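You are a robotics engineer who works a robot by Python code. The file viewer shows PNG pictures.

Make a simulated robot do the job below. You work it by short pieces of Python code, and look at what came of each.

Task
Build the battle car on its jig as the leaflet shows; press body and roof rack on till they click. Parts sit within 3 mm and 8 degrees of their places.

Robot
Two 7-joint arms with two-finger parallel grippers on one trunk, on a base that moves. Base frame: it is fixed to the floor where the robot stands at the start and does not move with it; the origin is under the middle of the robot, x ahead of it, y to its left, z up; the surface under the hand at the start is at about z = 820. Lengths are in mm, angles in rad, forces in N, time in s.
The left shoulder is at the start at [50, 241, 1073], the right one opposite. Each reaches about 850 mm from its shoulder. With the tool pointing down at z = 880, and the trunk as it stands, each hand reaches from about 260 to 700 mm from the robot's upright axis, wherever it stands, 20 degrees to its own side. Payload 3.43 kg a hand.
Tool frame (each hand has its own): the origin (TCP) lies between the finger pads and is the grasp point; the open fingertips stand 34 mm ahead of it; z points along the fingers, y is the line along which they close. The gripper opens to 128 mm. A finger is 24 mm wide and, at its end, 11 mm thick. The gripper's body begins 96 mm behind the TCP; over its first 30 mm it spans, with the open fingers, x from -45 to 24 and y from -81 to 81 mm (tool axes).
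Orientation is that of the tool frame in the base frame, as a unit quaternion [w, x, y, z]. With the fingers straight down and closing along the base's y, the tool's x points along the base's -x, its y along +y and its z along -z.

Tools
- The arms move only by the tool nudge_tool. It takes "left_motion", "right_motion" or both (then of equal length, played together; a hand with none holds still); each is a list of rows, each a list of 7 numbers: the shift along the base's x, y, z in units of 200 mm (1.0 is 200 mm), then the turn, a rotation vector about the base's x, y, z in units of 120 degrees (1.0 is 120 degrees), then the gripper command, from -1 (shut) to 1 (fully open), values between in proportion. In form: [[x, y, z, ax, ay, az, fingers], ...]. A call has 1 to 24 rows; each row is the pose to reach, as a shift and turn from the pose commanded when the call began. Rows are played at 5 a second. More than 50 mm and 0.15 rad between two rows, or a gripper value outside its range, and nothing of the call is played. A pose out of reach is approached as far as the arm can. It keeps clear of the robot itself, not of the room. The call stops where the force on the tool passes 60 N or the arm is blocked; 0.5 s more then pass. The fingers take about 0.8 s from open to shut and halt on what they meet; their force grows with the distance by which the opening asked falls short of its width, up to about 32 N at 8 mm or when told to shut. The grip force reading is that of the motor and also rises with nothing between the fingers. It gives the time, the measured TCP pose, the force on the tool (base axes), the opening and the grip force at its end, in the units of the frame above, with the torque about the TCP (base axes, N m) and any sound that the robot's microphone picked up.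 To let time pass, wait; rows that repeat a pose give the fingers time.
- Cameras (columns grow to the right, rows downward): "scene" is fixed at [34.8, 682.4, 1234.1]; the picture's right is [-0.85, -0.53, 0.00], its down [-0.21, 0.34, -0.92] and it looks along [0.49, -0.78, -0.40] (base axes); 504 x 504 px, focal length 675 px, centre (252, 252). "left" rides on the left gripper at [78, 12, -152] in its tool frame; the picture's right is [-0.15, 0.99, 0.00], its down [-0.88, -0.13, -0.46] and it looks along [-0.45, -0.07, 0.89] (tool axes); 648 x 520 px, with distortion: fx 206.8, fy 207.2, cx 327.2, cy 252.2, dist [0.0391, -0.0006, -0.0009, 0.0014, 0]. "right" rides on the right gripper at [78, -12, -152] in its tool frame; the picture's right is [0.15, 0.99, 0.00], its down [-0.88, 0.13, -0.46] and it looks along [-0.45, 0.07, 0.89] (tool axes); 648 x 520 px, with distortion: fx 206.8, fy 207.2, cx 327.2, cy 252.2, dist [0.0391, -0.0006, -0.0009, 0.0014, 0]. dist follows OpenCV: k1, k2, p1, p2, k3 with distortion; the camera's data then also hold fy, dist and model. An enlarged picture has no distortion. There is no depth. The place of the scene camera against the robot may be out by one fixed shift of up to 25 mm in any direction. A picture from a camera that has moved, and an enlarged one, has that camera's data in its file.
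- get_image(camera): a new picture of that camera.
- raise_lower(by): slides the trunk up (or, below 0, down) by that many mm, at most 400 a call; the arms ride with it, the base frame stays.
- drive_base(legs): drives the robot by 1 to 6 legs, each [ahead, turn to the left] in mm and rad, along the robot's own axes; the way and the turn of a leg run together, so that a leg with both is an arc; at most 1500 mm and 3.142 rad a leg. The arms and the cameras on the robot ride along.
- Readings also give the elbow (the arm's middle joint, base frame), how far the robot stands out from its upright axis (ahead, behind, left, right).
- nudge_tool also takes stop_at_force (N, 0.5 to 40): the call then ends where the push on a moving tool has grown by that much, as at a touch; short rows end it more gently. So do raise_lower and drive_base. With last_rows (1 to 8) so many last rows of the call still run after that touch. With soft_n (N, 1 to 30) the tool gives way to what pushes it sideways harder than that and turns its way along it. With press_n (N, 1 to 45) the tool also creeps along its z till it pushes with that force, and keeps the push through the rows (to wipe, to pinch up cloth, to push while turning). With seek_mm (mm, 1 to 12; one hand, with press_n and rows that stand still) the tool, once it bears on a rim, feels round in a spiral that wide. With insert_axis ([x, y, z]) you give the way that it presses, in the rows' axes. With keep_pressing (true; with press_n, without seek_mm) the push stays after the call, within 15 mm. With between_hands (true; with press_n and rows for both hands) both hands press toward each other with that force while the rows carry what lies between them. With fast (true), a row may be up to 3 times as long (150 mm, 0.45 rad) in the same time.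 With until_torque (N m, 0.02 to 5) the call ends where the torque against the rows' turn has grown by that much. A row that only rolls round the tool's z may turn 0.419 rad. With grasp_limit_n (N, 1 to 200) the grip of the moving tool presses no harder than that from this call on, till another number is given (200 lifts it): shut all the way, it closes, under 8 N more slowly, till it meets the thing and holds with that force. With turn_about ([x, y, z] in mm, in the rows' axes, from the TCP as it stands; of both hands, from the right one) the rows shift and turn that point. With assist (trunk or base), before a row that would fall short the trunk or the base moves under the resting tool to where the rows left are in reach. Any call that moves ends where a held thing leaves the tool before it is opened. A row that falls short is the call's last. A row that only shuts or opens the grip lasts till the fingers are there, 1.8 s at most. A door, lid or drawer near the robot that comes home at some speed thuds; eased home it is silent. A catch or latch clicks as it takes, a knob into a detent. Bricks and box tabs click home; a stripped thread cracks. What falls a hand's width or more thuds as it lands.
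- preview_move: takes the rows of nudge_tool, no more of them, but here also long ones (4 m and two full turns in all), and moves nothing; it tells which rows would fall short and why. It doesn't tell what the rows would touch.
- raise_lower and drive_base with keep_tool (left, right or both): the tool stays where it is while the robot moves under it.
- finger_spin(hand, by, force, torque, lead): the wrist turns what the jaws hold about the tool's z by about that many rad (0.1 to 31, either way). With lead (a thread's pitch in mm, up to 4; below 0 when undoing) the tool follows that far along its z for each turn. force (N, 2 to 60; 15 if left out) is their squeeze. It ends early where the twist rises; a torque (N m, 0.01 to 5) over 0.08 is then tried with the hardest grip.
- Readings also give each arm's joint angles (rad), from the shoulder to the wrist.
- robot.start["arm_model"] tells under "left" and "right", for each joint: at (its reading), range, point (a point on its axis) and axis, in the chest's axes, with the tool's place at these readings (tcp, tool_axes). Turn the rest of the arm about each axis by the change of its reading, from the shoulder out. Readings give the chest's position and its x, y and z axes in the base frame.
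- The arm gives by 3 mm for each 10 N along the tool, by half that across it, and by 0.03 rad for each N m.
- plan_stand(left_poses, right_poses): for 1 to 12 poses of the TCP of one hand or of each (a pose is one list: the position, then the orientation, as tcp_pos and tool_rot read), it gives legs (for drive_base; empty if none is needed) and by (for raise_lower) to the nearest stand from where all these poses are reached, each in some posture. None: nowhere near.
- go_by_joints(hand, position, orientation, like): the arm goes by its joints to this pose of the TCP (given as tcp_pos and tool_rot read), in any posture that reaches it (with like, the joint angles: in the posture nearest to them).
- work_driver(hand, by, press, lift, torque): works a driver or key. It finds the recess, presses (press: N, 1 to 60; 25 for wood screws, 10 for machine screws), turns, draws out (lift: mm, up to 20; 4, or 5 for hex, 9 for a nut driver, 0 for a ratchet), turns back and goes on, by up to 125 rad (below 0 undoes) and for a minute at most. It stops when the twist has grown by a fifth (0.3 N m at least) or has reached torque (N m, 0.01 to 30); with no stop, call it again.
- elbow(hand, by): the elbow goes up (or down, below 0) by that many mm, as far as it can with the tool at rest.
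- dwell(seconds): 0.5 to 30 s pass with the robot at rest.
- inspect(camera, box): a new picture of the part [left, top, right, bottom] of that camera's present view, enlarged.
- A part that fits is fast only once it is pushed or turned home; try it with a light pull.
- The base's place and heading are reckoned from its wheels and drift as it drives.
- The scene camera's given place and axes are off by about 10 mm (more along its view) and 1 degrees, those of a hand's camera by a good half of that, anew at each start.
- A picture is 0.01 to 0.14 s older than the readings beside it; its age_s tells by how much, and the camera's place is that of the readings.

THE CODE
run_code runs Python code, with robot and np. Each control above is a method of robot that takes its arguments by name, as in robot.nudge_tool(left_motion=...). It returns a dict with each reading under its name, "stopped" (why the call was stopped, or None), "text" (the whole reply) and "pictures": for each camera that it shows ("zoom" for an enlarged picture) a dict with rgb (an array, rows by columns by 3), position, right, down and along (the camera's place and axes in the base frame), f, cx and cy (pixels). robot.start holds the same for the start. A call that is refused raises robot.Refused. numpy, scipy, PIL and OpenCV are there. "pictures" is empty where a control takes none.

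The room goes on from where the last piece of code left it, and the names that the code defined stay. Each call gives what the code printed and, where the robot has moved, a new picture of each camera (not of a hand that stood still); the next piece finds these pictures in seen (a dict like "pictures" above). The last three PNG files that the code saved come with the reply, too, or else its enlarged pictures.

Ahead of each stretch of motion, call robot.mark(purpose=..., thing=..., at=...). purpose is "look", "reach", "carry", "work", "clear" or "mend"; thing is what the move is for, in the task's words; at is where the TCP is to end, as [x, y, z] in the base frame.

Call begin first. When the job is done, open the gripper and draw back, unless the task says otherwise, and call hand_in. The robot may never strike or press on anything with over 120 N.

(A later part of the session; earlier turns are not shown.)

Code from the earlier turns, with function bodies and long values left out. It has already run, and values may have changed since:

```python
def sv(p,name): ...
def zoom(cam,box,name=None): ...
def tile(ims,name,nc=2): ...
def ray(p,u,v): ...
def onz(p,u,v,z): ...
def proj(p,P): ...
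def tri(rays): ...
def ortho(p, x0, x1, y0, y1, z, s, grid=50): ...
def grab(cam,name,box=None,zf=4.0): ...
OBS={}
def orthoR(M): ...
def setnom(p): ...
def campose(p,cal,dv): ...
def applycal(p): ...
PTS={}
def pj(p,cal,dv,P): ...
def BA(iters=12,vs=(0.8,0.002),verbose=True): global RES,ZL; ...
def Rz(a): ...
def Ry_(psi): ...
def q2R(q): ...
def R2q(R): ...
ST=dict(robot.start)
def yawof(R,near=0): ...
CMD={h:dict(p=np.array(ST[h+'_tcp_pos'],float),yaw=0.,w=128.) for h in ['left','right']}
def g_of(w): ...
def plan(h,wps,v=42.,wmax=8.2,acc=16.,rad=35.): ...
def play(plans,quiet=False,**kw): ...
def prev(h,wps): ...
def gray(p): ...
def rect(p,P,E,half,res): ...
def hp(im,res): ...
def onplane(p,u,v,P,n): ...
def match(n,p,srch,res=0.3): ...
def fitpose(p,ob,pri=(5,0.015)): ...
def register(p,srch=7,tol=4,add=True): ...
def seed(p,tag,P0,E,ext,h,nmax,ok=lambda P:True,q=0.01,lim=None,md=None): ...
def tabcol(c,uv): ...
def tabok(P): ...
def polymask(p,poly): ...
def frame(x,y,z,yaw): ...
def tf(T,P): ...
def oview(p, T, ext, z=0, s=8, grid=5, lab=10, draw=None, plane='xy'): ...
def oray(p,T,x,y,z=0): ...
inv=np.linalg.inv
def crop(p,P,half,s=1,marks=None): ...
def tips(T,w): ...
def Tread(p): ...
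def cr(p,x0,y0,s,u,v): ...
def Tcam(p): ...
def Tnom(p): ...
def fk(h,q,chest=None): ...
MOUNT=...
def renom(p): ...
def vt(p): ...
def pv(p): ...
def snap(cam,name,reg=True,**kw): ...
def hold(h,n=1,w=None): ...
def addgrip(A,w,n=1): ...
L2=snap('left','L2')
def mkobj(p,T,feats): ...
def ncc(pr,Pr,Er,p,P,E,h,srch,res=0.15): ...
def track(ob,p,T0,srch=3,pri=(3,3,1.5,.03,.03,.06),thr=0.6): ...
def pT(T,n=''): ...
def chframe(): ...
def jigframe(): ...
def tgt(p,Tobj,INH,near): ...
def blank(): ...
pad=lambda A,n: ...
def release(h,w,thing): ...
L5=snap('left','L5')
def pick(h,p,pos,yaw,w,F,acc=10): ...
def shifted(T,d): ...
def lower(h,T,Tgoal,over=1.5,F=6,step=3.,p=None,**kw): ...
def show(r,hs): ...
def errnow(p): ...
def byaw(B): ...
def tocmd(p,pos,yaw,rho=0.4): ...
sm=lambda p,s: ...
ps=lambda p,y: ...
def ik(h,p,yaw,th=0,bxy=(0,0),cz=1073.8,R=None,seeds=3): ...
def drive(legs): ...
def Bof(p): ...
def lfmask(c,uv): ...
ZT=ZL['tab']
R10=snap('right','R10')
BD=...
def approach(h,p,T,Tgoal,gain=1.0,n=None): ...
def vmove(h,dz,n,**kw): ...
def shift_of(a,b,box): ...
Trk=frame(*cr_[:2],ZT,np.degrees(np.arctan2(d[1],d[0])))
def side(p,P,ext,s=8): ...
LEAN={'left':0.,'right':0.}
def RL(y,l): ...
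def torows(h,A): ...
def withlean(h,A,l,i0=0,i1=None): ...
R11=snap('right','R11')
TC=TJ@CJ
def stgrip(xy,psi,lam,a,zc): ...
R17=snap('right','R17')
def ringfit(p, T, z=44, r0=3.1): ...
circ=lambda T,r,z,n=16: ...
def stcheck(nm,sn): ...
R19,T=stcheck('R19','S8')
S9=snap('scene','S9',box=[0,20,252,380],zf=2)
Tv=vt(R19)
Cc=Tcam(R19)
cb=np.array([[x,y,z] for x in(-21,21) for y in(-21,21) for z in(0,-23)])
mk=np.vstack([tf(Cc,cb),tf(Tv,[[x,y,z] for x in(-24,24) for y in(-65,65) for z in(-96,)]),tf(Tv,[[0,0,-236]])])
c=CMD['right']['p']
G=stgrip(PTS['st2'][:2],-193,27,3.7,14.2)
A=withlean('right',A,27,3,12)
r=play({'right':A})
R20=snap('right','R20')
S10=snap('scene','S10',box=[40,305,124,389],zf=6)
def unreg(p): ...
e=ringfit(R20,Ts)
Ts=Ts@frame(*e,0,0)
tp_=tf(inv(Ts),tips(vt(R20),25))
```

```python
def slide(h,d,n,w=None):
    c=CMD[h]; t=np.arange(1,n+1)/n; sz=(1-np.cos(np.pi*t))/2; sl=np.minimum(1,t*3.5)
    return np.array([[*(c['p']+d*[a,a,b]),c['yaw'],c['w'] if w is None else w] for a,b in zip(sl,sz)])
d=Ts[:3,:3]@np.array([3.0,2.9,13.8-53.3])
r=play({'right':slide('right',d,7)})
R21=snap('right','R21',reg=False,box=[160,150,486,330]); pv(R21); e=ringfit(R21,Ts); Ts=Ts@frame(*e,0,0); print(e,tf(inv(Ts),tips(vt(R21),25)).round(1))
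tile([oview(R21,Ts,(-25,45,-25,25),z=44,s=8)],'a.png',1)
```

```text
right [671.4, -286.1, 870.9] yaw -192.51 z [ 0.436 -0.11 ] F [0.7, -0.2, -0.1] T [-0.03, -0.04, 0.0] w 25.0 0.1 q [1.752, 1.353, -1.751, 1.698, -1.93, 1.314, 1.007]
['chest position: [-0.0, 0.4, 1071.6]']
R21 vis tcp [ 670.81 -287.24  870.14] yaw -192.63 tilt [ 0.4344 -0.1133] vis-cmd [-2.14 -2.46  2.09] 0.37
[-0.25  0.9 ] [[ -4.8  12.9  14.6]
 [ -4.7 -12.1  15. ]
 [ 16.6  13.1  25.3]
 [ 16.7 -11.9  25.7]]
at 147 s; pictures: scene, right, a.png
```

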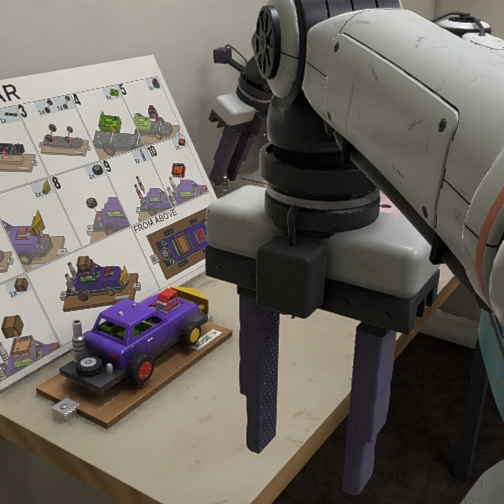

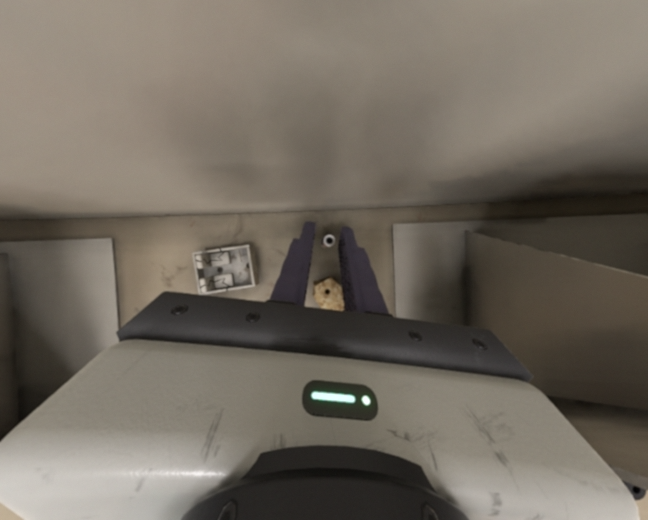

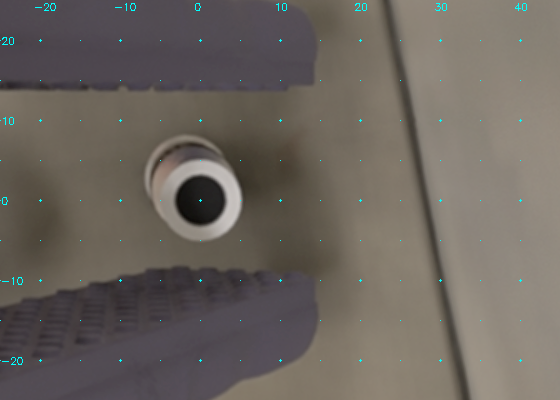

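```python
r=play({'right':hold('right',1,0)},grasp_limit_n=7.5)
R22=snap('right','R22',reg=False,box=[240,170,402,300]); pv(R22); e=ringfit(R22,Ts); T=Ts@frame(*e,0,0); print(e,tf(inv(T),tips(vt(R22),10.5)).round(1),tf(inv(T),R22['position']))
tile([crop(R22,tf(T,[0,0,44]),(60,60),4,np.vstack([circ(T,6.25,0),circ(T,5.15,44)]))],'a.png',1)
```

```text
right [671.4, -286.4, 870.6] yaw -192.51 z [ 0.436 -0.11 ] F [0.0, -0.2, 0.2] T [0.03, -0.03, -0.03] w 11.0 5.7 q [1.752, 1.354, -1.751, 1.696, -1.93, 1.314, 1.007]
['chest position: [-0.0, 0.3, 1071.6]']
R22 vis tcp [ 670.84 -287.53  869.84] yaw -192.65 tilt [ 0.4342 -0.1133] vis-cmd [-2.11 -2.75  1.79] 0.35
[-0.05  0.85] [[-4.6  4.5 14.4]
 [-4.6 -6.  14.5]
 [16.8  4.7 25.1]
 [16.8 -5.7 25.3]] [ -8.88087254  14.74404519 228.34896881]
at 149 s; pictures: scene, right, a.png
```

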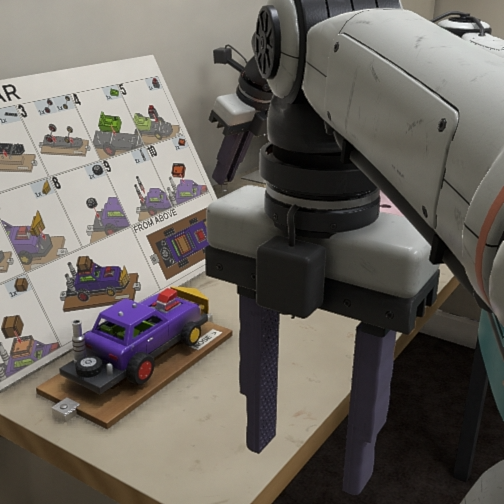

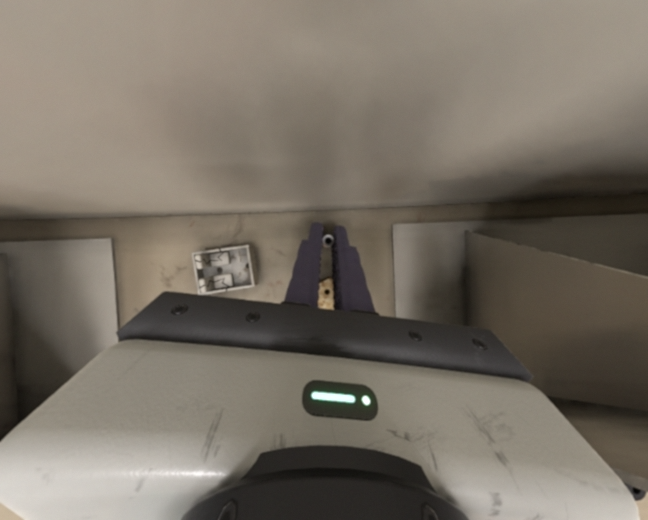

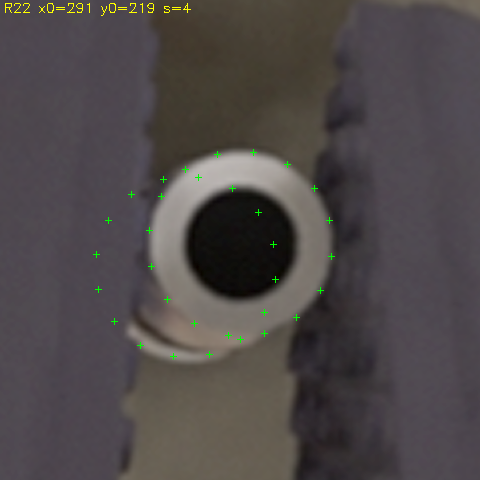

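```python
INH=inv(vt(R22))@T; top0=ringfit(R22,T)
GO=TC@frame(-67.05,-19.55,0,180); Tg=GO@inv(INH); P=Tg[:3,3]; y=yawof(Tg[:3,:3],-90); print(P,y)
c=CMD['right']['p']; Pc=P-[-0.8,-2.2,1.6]+[0,2.2,0]
A=plan('right',[((c[0]-4,c[1]+1,930),-193,0),((475,-130,960),-158,0),((Pc[0],130,962),y-0.2,0),((Pc[0],Pc[1]+2,962),y-0.2,0),(Pc+[0,0,15],y-0.2,0)],rad=[20,60,40,14],v=46); print(len(A),robot.preview_move(right_motion=torows('right',np.vstack([A,A[-1]-[0,0,16,0,0]])))['text'])
robot.mark(purpose='carry',thing='second exhaust stack',at=P.round(1).tolist())
r=play({'right':A},grasp_limit_n=14)
R23,T=stcheck('R23','S11')
```

```text
[425.5774752  276.73492781 899.72639323] -91.20681104841053
22 every row is in reach
right [425.3, 281.0, 912.9] yaw -91.00 z [0.019 0.45 ] F [-0.4, 0.1, 0.4] T [0.01, -0.05, 0.0] w 10.6 15.0 q [1.721, 0.202, -1.604, 1.497, -1.501, 1.117, 0.152]
['chest position: [0.2, -0.7, 1073.3]']
R23 matched 14 good {'tab': 4, 'lf': 10} med 0.14 [ 0.4   0.1  -0.27] [ 0.9  0.  -1.1]
R23 vis tcp [427.13 279.41 912.03] yaw -91.16 tilt [0.0198 0.4507] vis-cmd [ 0.75 -1.73 -1.09] 0.25
stack in car [-69.91 -18.33  12.34] yaw -179.89 tilt [0.0028 0.0048]
top shift [-0.05  0.  ]
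at 153 s; pictures: scene, right, a.png
```

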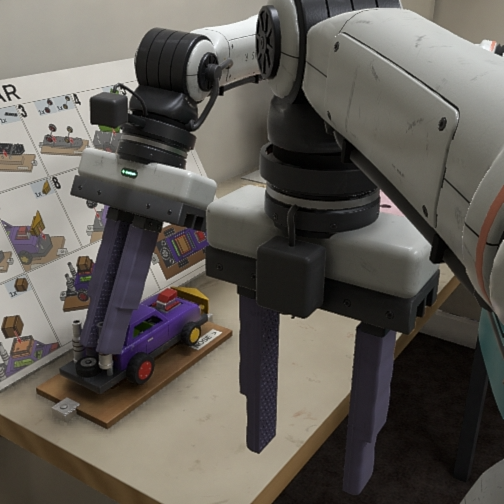

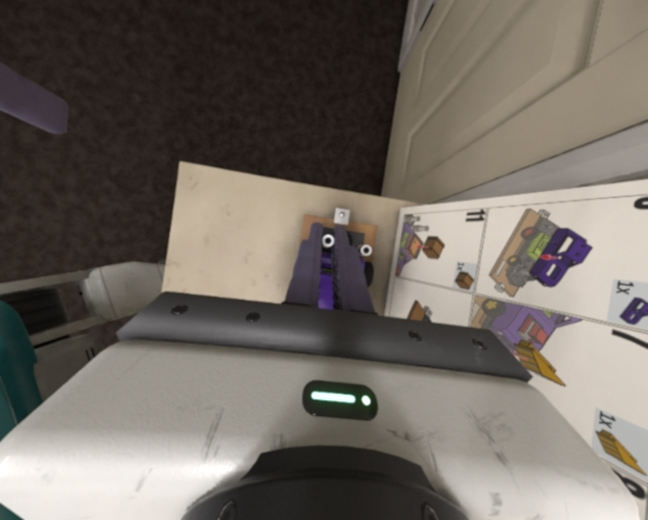

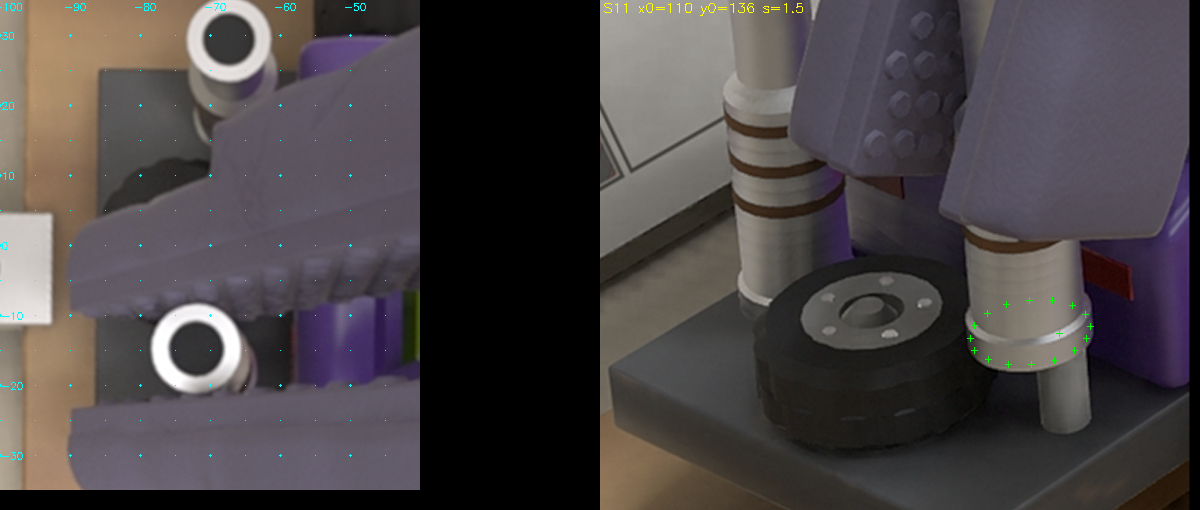

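```python
c=CMD['right']; d=GO[:3,3]-T[:3,3]; d[:2]+=[0.3,0.15]; print(d)
rows=[[*(c['p']+[d[0]*f,d[1]*f,0.3]),c['yaw'],0] for f in (0.6,1)]+[[*(c['p']+[d[0],d[1],z]),c['yaw'],0] for z in np.linspace(-0.2,d[2]-1.8,14)]
A=np.array(rows); r=play({'right':A},stop_at_force=4); CMD['right']['p'][:2]=A[-1,:2]; CMD['right']['yaw']=A[-1,3]
R24,T=stcheck('R24','S12')
```

```text
[ -0.99566776  -2.67292164 -12.33572419]
right [423.5, 277.8, 900.6] yaw -91.00 z [0.02  0.451] F [0.6, 0.1, 0.6] T [-0.01, 0.01, 0.01] w 10.6 14.1 q [1.705, 0.215, -1.62, 1.525, -1.525, 1.096, 0.171]
['chest position: [0.2, -0.7, 1073.3]']
R24 matched 14 good {'tab': 4, 'lf': 10} med 0.15 [ 0.31 -0.48 -0.25] [ 0.5  1.8 -2.2]
R24 vis tcp [424.74 276.02 900.54] yaw -91.22 tilt [0.0203 0.4512] vis-cmd [-0.65 -2.44  1.55] 0.19
stack in car [-66.48 -20.62   0.85] yaw -179.94 tilt [0.0034 0.0048]
top shift [-0.05  0.05]
at 157 s; pictures: scene, right, a.png
```

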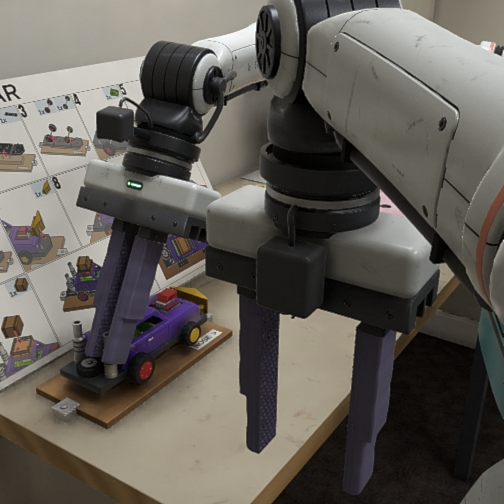

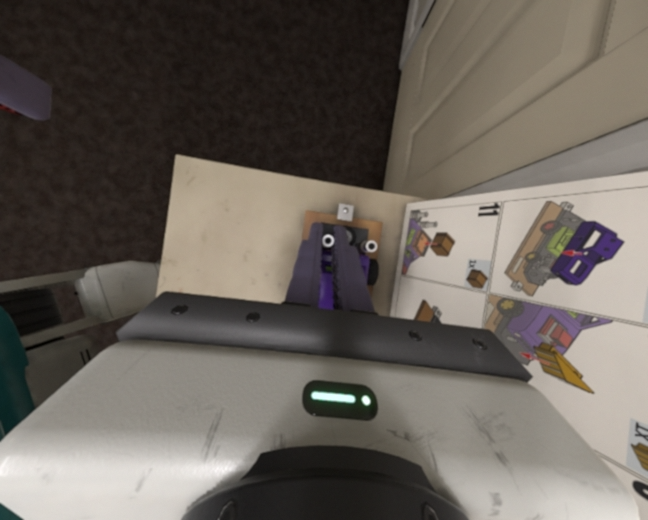

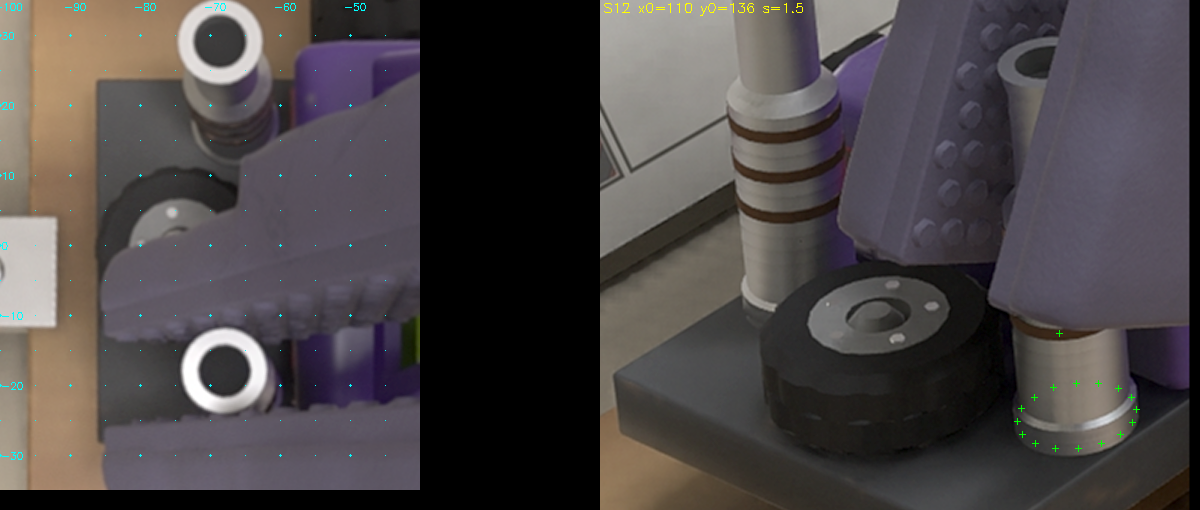

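```python
for th in (-3,-6,-9):
    for p_,y_ in (((279,-198,856),132.4),((279,-198,900),132.4),((444,237,925),88.6)):
        q,e=ik('left',p_,y_,th,seeds=1); print(th,p_,round(e,1),q.round(2))
r=release('right',22,'second exhaust stack'); assert r['right_gripper_width']>18
c=CMD['right']['p']
A=plan('right',[((c[0],c[1]+1,965),-91.4,22),((400,-290,1000),-40,40)],rad=[18],v=46)
A=withlean('right',A,0,3,len(A)-1); print(len(A),robot.preview_move(right_motion=torows('right',A))['text'])
robot.mark(purpose='clear',thing='second exhaust stack',at=[400,-290,1000])
r=play({'right':A}); LEAN['right']=0.
print(r['right_elbow'],r['stands out'])
S13=snap('scene','S13',box=[30,270,240,430]); sv(S13,'a.png')
```

```text
-3 (279, -198, 856) 0.0 [ 1.66 -0.36 -1.58  1.43 -1.48  1.54  1.  ]
-3 (279, -198, 900) 0.0 [ 1.84 -0.35 -1.58  1.41 -1.31  1.51  0.97]
-3 (444, 237, 925) 0.0 [ 2.06  0.94 -1.9   1.88 -1.28  1.55 -0.65]
-6 (279, -198, 856) 0.0 [ 1.66 -0.3  -1.58  1.47 -1.48  1.54  1.05]
-6 (279, -198, 900) 0.0 [ 1.83 -0.3  -1.58  1.45 -1.31  1.51  1.02]
-6 (444, 237, 925) 0.0 [ 2.07  1.03 -1.9   1.93 -1.3   1.58 -0.63]
-9 (279, -198, 856) 0.0 [ 1.67 -0.25 -1.59  1.52 -1.48  1.53  1.09]
-9 (279, -198, 900) 0.0 [ 1.83 -0.24 -1.59  1.5  -1.31  1.51  1.06]
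-9 (444, 237, 925) 0.0 [ 2.09  1.12 -1.9   1.98 -1.31  1.61 -0.61]
right [421.2, 277.9, 900.4] yaw -91.00 z [0.02  0.451] F [0.1, -0.2, -0.4] T [-0.01, 0.01, 0.01] w 21.7 0.0 q [1.705, 0.216, -1.62, 1.529, -1.527, 1.094, 0.173]
['chest position: [0.2, -0.7, 1073.2]']
17 right hand would fall short: row 15, 16, 17 (row 15: joint 6 at its end (1 is at the shoulder); short by 15.0 mm and 0.035 rad; another posture of the arm reaches the last pose; with assist the robot looks for a place from which the rows are in reach)
right [398.5, -234.2, 1000.4] yaw -44.67 z [-0.027  0.039] F [0.8, -0.1, 1.0] T [0.0, -0.02, 0.02] w 38.6 0.1 q [2.042, 1.534, -1.424, 2.196, -1.119, 2.021, -1.183]
['right hand out of reach, approached as far as the arm can: row 15 (row 15: joint 6 at its end (1 is at the shoulder); short by 17.0 mm and 0.035 rad)', 'chest position: [-0.2, -0.1, 1073.5]']
[284.0, -477.7, 1089.6] [374.0, 280.0, 582.0, 612.0]
at 162 s; pictures: scene, right, a.png
```

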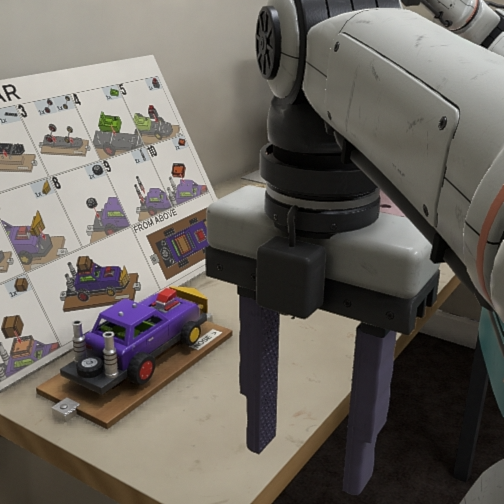

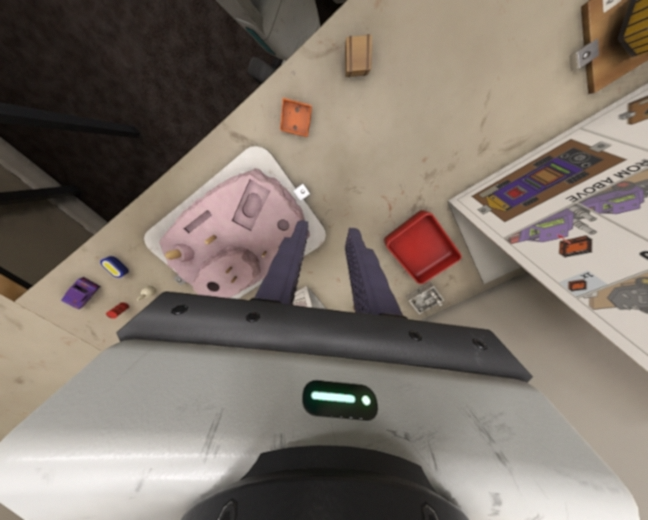

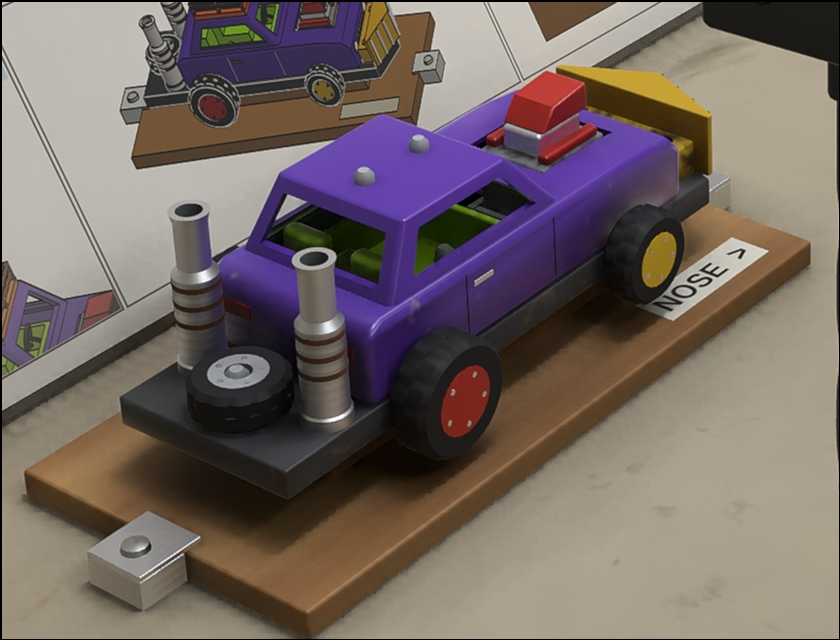

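```python
robot.mark(purpose='reach',thing='roof rack',at=[279,-199,856])
CMD['right']=dict(p=np.array(r['right_tcp_pos']),yaw=-44.67,w=38.6)
def chestyaw(): ca=ST['chest axes']; return np.degrees(np.arctan2(ca[0][1],ca[0][0]))
th0=chestyaw(); r=robot.drive_base(legs=[[0,float(np.radians(-29))]]); ST.update(r); D=frame(0,0,0,chestyaw()-th0)
for h in CMD: CMD[h]=dict(p=tf(D,CMD[h]['p']),yaw=CMD[h]['yaw']+byaw(D),w=CMD[h]['w'])
show(r,['left','right']); print(th0,chestyaw(),CMD)
L25=snap('left','L25',reg=False); L25['loose']=8; register(L25,srch=12); pv(L25); pT(Bof(L25),'B')
Tb_=track(BD,L25,TC@frame(-18.6,0,0,0),pri=(2,2,.2,.002,.002,.02),thr=0.5); pT(inv(TC)@Tb_,'body in car')
Tcr=frame(277,-100,ZT,0)
tile([oview(L25,TC,(-40,4,-22,22),z=42.7,s=8),oview(S13,TC,(-40,4,-22,22),z=42.7,s=8)]+[oview(p,Tcr,(-26,26,-26,26),z=20,s=7) for p in (L5,L2,R11,R17)],'a.png',3)
```

```text
left [334.5, 217.0, 944.2] yaw 60.00 z [-0.008  0.002] F [-0.1, -0.2, 0.6] T [-0.05, 0.01, 0.0] w 60.3 0.1 q [2.086, 1.192, -1.702, 2.332, -1.187, 1.695, -0.817]
right [227.7, -401.8, 1000.3] yaw -74.63 z [-0.002  0.047] F [0.2, 0.6, 0.1] T [0.0, -0.01, 0.02] w 38.6 0.1 q [2.054, 1.536, -1.44, 2.197, -1.121, 2.019, -1.185]
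['chest position: [0.9, 1.0, 1073.8]']
22.631324103790252 -7.307653844702198 {'left': {'p': array([336.01567023, 220.76111379, 945.        ]), 'yaw': np.float64(60.06102205150755), 'w': np.float64(60.0)}, 'right': {'p': array([ 228.43921627, -401.83008159, 1000.4       ]), 'yaw': np.float64(-74.60897794849245), 'w': 38.6}}
L25 matched 53 good {'tab': 15, 'jb': 4, 'lf': 33} med 0.12 [-0.26  1.34 -0.02] [ 0.1 -0.3  2.5]
L25 vis tcp [335.01 218.55 944.88] yaw 59.97 tilt [-0.0064  0.0011] vis-cmd [-1.01 -2.21 -0.12] -0.10
B [0.15 0.78 0.  ] yaw 0.02 tilt [0. 0.]
track 5 / 11 err [0.3 0.5 0.6 1.4 3. ] d [-0.08 -0.    0.1 ] [-0.   -0.01  1.03]
body in car [-18.68  -0.     0.1 ] yaw 1.03 tilt [-0.0002  0.    ]
at 164 s; pictures: scene, right, left, a.png
```

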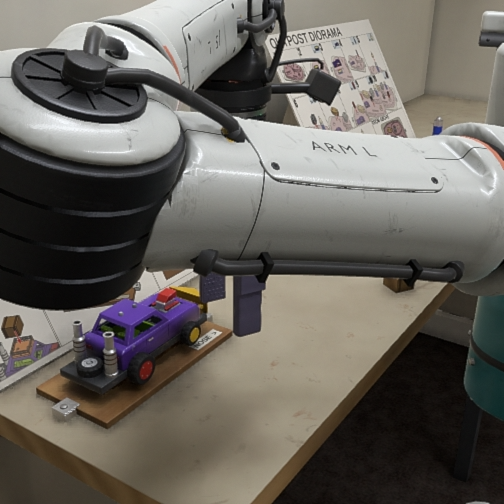

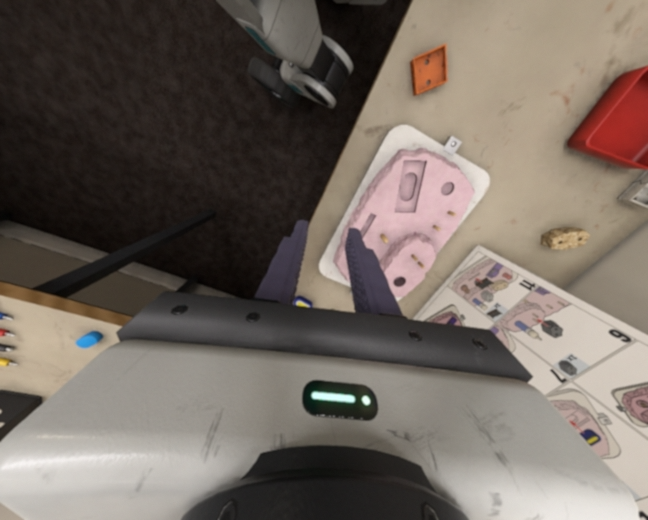

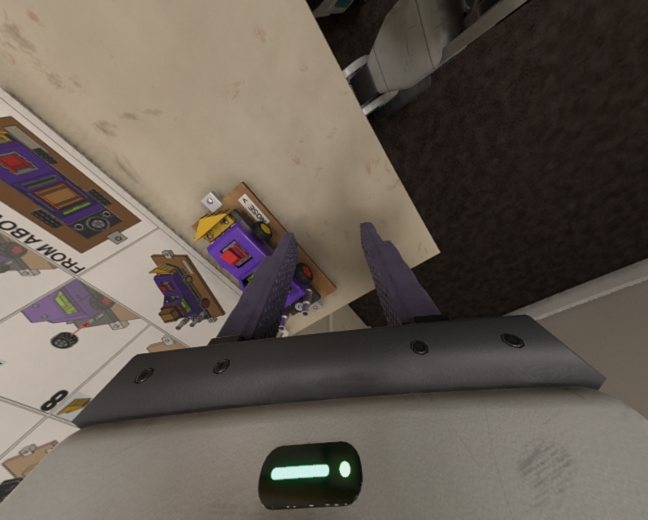

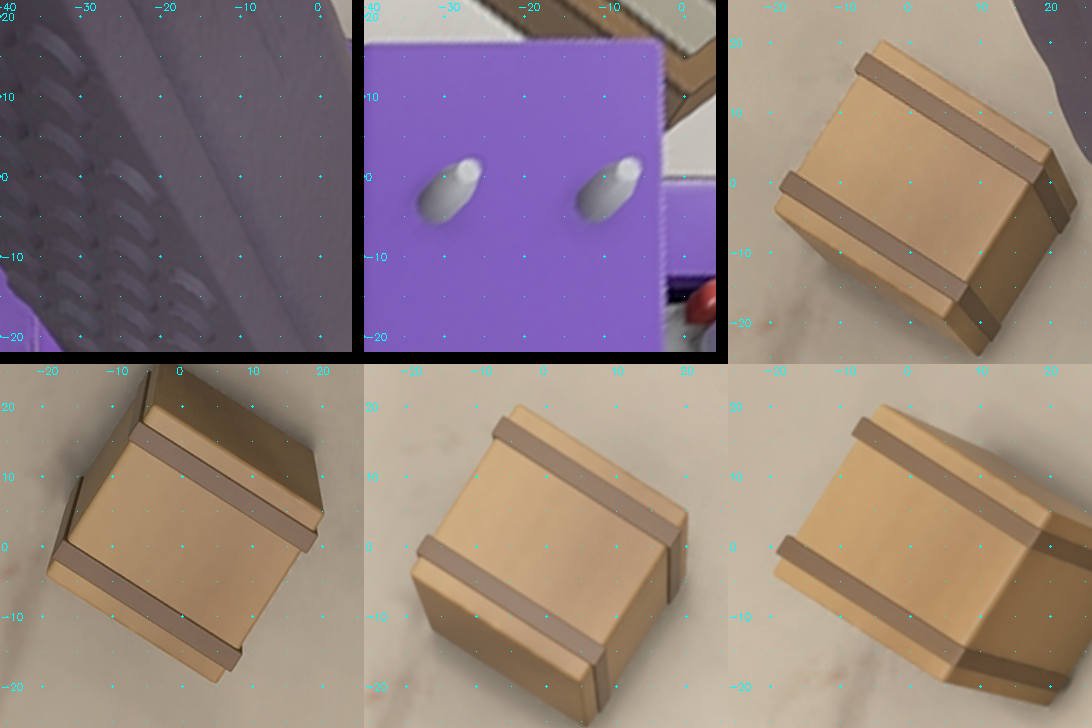

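```python
BNOW=frame(0.15,0.7,0,0.0)
Trk=Trk@frame(0.4,-0.5,0,0); G=Trk[:3,3]+[0,0,36]
def ok(h,A):
    t=robot.preview_move(**{h+'_motion':torows(h,A)})['text']; print(len(A),t); assert t.startswith('every row'),t
A=plan('left',[((G[0],G[1],915),132.4,54),((G[0],G[1]+1,880),132.4,54)],rad=[20],v=44)
ok('left',np.vstack([A,A[-1]-[0,0,25,0,0]]))
r=play({'left':A})
L26=snap('left','L26')
tile([oview(L26,Trk,(-24,24,-24,24),z=z,s=9) for z in (3,11)],'a.png',2)
```

```text
14 every row is in reach
left [276.6, -202.0, 880.4] yaw 132.25 z [-0.002 -0.004] F [0.3, 1.2, 0.1] T [-0.01, 0.02, 0.0] w 54.1 0.0 q [1.868, -0.297, -1.679, 1.475, -1.265, 1.405, 1.026]
['chest position: [-0.5, 0.0, 1074.8]']
L26 matched 21 good {'tab': 20, 'lf': 1} med 0.21 [-0.63 -1.19  0.17] [-0.3  0.6 -0.2]
L26 vis tcp [ 275.74 -201.98  880.16] yaw 132.20 tilt [-0.0028 -0.004 ] vis-cmd [-3.02 -4.1   0.16] -0.20
at 167 s; pictures: scene, left, a.png
```

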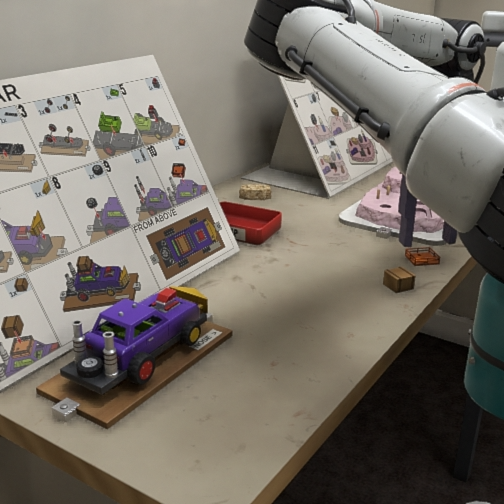

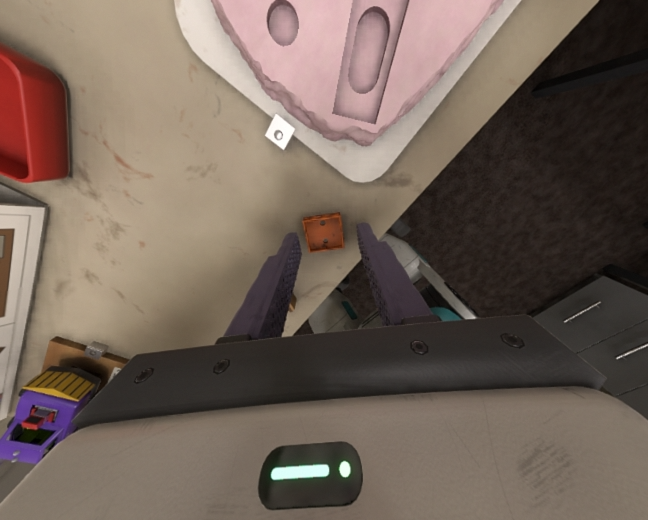

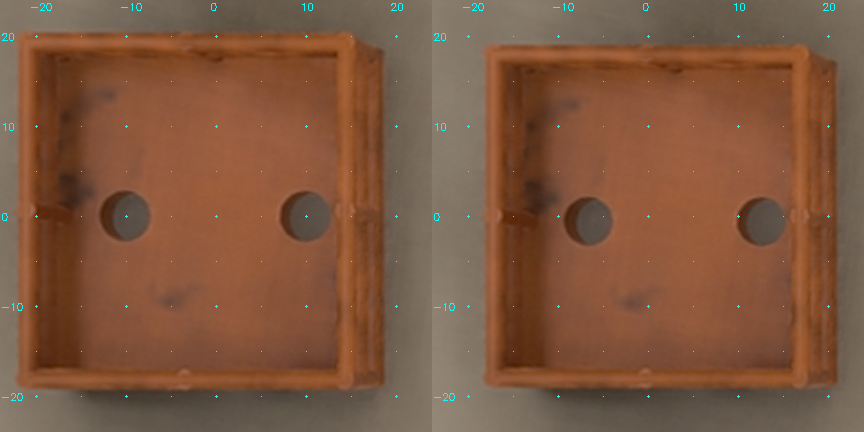

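```python
Trk=Trk@frame(-0.05,0.1,0,0)
RK=mkobj(L26,Trk,[(-10,0,3,3.6),(9.5,0,3,3.2),(-4,-9.3,3,3),(-12.5,13,3,2.5)]+[(sx*16,sy*17,11,2) for sx in(-1,1) for sy in(-1,1)])
d=Trk[:3,3]+[0,0,36.2]-vt(L26)[:3,3]; d[:2]*=0.75; print(d)
r=play({'left':addgrip(addgrip(slide('left',d,5,50),50),0)},grasp_limit_n=22)
L27=snap('left','L27'); T=track(RK,L27,Trk,pri=(3,3,.2,.005,.005,.06)); INH=inv(vt(L27))@T; pT(INH,'in hand')
tile([oview(L27,T,(-24,24,-24,24),z=z,s=9) for z in (3,11)],'a.png',2)
```

```text
[  2.29630777   2.40665052 -24.34553603]
left [280.9, -197.9, 855.4] yaw 132.25 z [-0.003 -0.003] F [-0.5, 0.3, -0.3] T [-0.01, 0.05, 0.02] w 37.6 18.9 q [1.829, -0.288, -1.726, 1.492, -1.299, 1.363, 1.028]
['chest position: [-0.5, -0.1, 1074.7]']
L27 matched 19 good {'tab': 19} med 0.13 [-0.6  -1.02 -0.08] [-0.2  1.1 -0.1]
L27 vis tcp [ 280.12 -197.77  855.72] yaw 132.21 tilt [-0.0042 -0.0035] vis-cmd [-0.94 -2.31  0.06] -0.19
track 8 / 8 err [0.3 0.3 0.4 0.5 0.5 0.6 0.8 1. ] d [-0.69  1.71  0.04] [-0.    0.18 -0.03]
in hand [-0.83 -0.27 36.06] yaw -0.11 tilt [0.0029 0.0054]
at 170 s; pictures: scene, left, a.png
```

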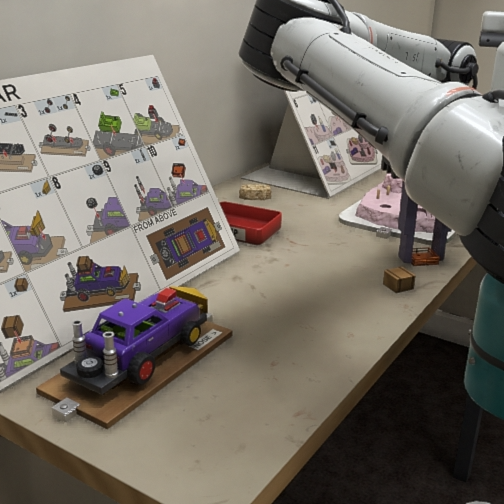

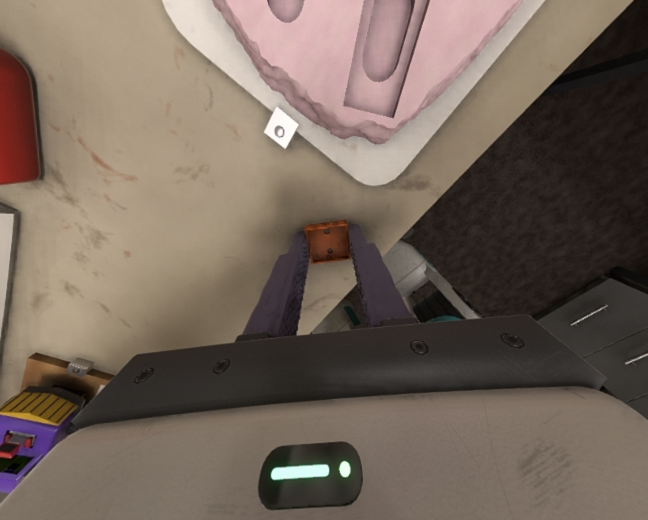

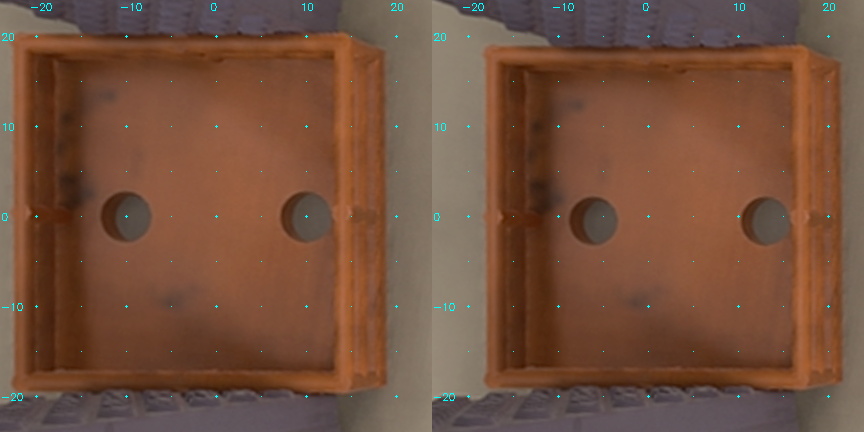

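```python
INH=inv(vt(L27))@frame(*T[:2,3],ZT,byaw(T)); RK=mkobj(L27,vt(L27)@INH,[(*f[0],f[1]) for f in RK['feats']])
GO=TC@frame(-18.1,0.1,40,0.5); P,y=tgt(L27,GO,INH,88); print(P,y)
c=CMD['left']['p']; Pc=P-[0.5,0.5,0]
A=plan('left',[((c[0]+3,c[1]+5,905),131,0),((Pc[0]-10,Pc[1]-40,955),y,0),((Pc[0],Pc[1],952),y,0),(Pc+[0,0,9],y,0)],rad=[25,25,10],v=44); ok('left',np.vstack([A,A[-1]-[0,0,15,0,0]]))
robot.mark(purpose='carry',thing='roof rack',at=P.round(1).tolist())
r=play({'left':A})
L28=snap('left','L28'); T=track(RK,L28,vt(L28)@INH,pri=(2,2,.2,.01,.02,.02)); pT(inv(TC)@T,'rack in car')
Tb_=track(BD,L28,TC@frame(-18.4,0,0,0.5),pri=(2,2,.2,.002,.002,.02),thr=0.55); pT(inv(TC)@Tb_,'body in car')
S14=snap('scene','S14',box=[80,265,164,349],zf=6)
tile([oview(L28,TC,(-10,95,-35,35),z=21,s=7),crop(S14,tf(TC,[-18,0,45]),(200,170),1.5,np.vstack([tf(T,[[x,y_,0] for x in(-18,18) for y_ in(-19,19)]),tf(GO,[[10,0,3],[-10,0,3]])]))],'a.png',2)
```

```text
[443.67232575 235.59314618 925.60077239] 88.82578129944493
16 every row is in reach
left [442.0, 233.4, 934.8] yaw 88.87 z [-0.007  0.001] F [-0.6, 0.0, -0.3] T [0.02, -0.02, 0.02] w 37.6 19.0 q [1.833, 1.08, -1.576, 1.951, -1.363, 1.738, -0.572]
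['chest position: [-0.4, -0.1, 1074.7]']
L28 matched 42 good {'tab': 9, 'jb': 2, 'lf': 29} med 0.12 [-0.26 -0.64  0.34] [-0.9  0.8 -0.7]
L28 vis tcp [441.86 234.06 934.65] yaw 88.82 tilt [-0.0081 -0.    ] vis-cmd [-1.31 -1.03  0.05] -0.00
track 7 / 8 err [0.1 0.2 0.2 0.2 0.9 1.7 3. ] d [ 0.05 -0.04 -0.05] [ 0.08  0.09 -0.24]
rack in car [-16.46  -2.    49.  ] yaw 0.26 tilt [0.0012 0.0013]
track 5 / 11 err [0.1 0.2 0.7 1.2 1.5] d [-0.32 -0.72  0.1 ] [0.01 0.03 0.64]
body in car [-18.71  -0.73   0.1 ] yaw 1.14 tilt [ 0.0005 -0.0001]
at 173 s; pictures: scene, left, a.png
```

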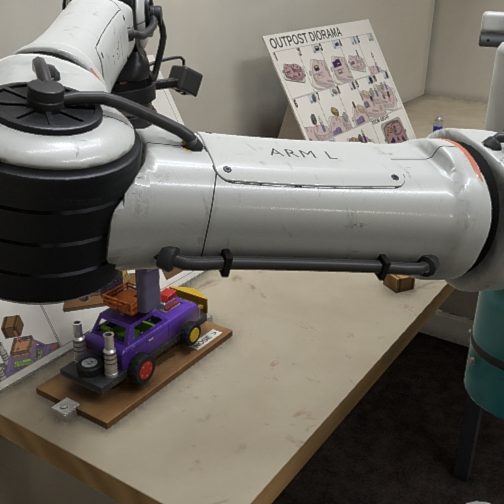

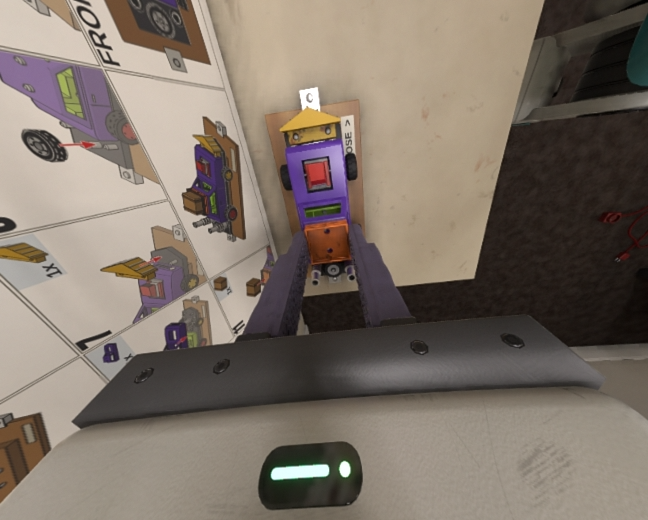

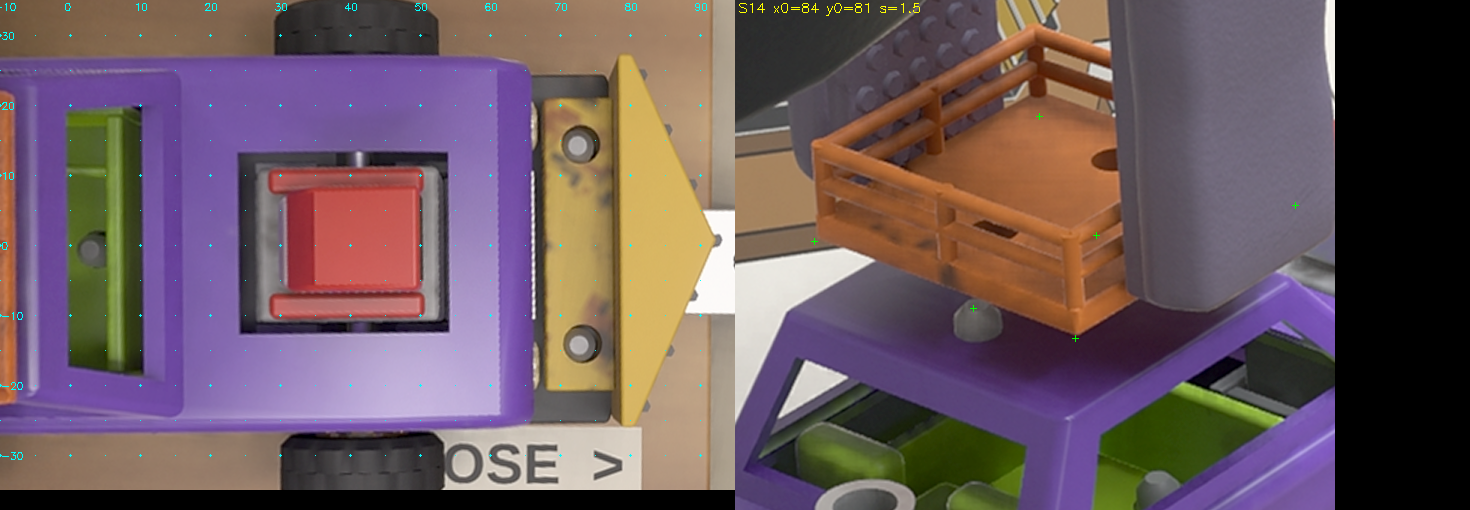

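```python
GO=TC@frame(-18.4,-0.4,40,0.6)
r=lower('left',T,shifted(GO,[-0.6,-0.4,0]),F=5,over=1.5,step=1.0,p=L28)
def rkcheck(nm):
    p=snap('left',nm); T=track(RK,p,vt(p)@INH,pri=(2,2,.5,.02,.03,.02)); pT(inv(TC)@T,'rack in car')
    tile([oview(p,T,(-24,24,-24,24),z=3,s=9),zoom('scene',[80,265,164,349])['rgb']],'a.png',2); return p,T
L29,T=rkcheck('L29')
```

```text
lower [ 1.06  1.5  -9.  ] dyaw 0.34
left [442.7, 233.6, 927.1] yaw 88.87 z [-0.004  0.004] F [0.5, 1.4, 0.4] T [0.04, -0.06, 0.01] w 37.6 19.0 q [1.819, 1.08, -1.581, 1.957, -1.382, 1.723, -0.572]
['chest position: [-0.4, 0.0, 1074.7]', "stopped in row 11 (left hand): the force on the tool changed by as much as was asked; the commanded pose now lies on the row's line, as far along as the tool got"]
aim [444.2 236.6 924.1  89.2   0. ]
L29 matched 40 good {'tab': 9, 'jb': 2, 'lf': 27} med 0.14 [-0.03 -1.13 -0.51] [-0.4  0.3 -0.2]
L29 vis tcp [443.36 234.45 927.  ] yaw 88.88 tilt [-0.0035  0.0037] vis-cmd [-0.87 -2.14 -0.1 ] -0.28
track 8 / 8 err [0.  0.2 0.3 0.3 0.4 0.4 1.2 2. ] d [-0.09  0.02 -0.18] [ 0.39  0.32 -0.19]
rack in car [-17.16  -0.28  41.23] yaw 0.37 tilt [ 0.009  -0.0086]
at 176 s; pictures: scene, left, a.png
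```

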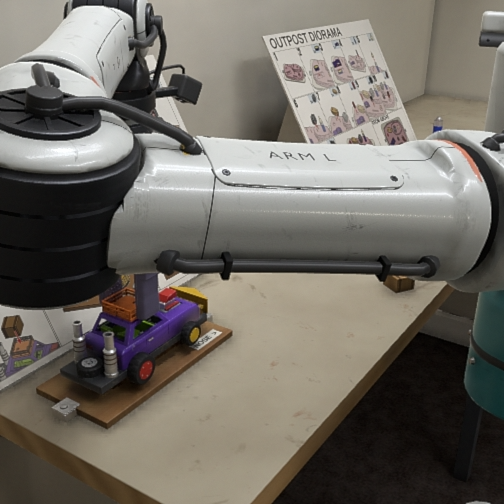

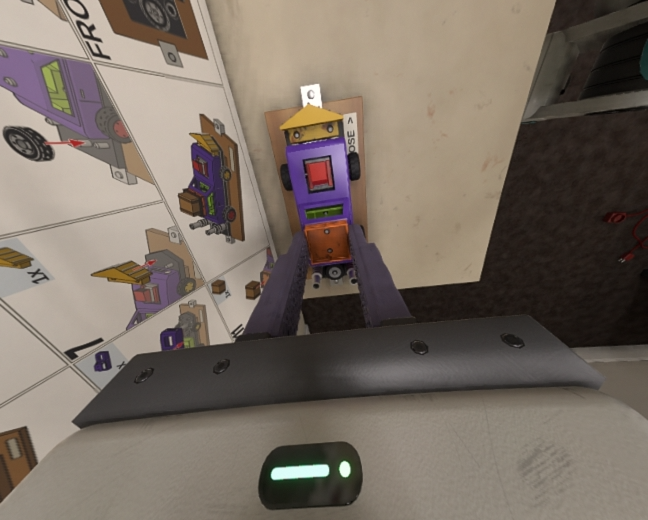

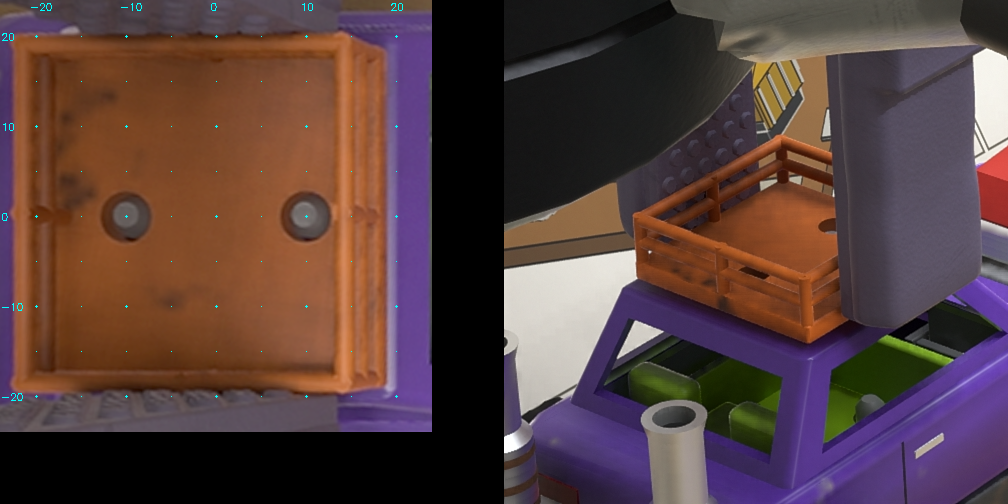

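```python
robot.mark(purpose='work',thing='roof rack',at=[444,236,925.5])
c=CMD['left']; A=np.array([[*(c['p']+[0,0.5,-z]),c['yaw'],0] for z in np.linspace(1,6,6)])
r=play({'left':A},stop_at_force=17,grasp_limit_n=30); CMD['left']['p'][:2]=A[-1,:2]; CMD['left']['yaw']=A[-1,3]; print(CMD['left'])
za=zoom('scene',[80,265,164,349])['rgb']; tile([za,zoom('left',[275,200,383,286])['rgb']],'a.png',2)
```

```text
left [443.5, 233.8, 926.2] yaw 89.03 z [-0.008  0.   ] F [1.4, 3.4, 11.1] T [0.07, 0.08, 0.01] w 37.2 31.4 q [1.812, 1.084, -1.58, 1.953, -1.384, 1.721, -0.578]
['chest position: [-1.0, -0.1, 1074.9]', 'heard: snap']
{'p': array([444.23317409, 237.09091621, 921.1       ]), 'yaw': np.float64(89.16665853772341), 'w': np.float64(0.0)}
at 177 s; pictures: scene, a.png
```

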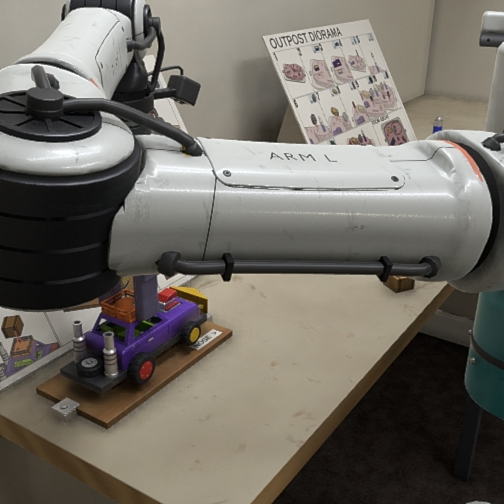

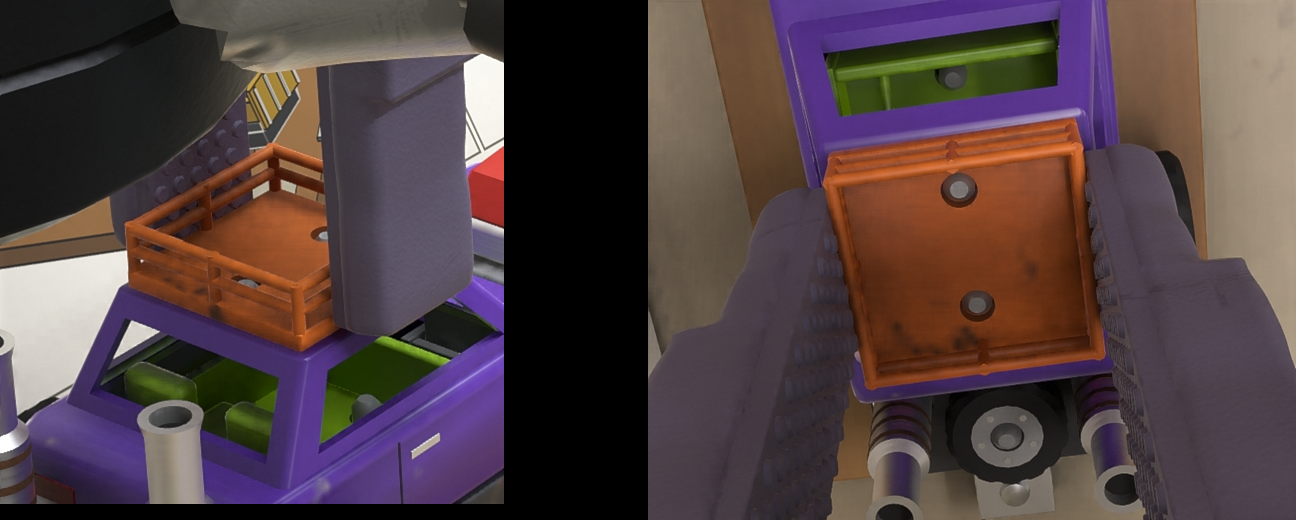

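```python
c=CMD['left']; A=np.array([[*(c['p']+np.array([0.1,0.3,6.8])*f),c['yaw'],0] for f in np.linspace(.25,1,4)])
r=play({'left':A})
zb=zoom('scene',[80,265,164,349])['rgb']
print('rack',shift_of(za,zb,(190,240,310,320)),'body',shift_of(za,zb,(400,425,450,470)),'stack',shift_of(za,zb,(135,398,210,450)))
tile([za,zb],'a.png',2)
```

```text
left [444.1, 233.9, 926.4] yaw 89.03 z [-0.006  0.009] F [0.7, 2.7, -2.8] T [0.2, -0.08, 0.0] w 37.2 31.9 q [1.813, 1.079, -1.578, 1.953, -1.382, 1.73, -0.571]
['chest position: [-0.2, 0.2, 1074.7]']
rack (np.int64(1), np.int64(-5), np.float32(0.96699655)) body (np.int64(1), np.int64(-3), np.float32(0.98959553)) stack (np.int64(2), np.int64(-6), np.float32(0.9916377))
at 178 s; pictures: scene, a.png
```

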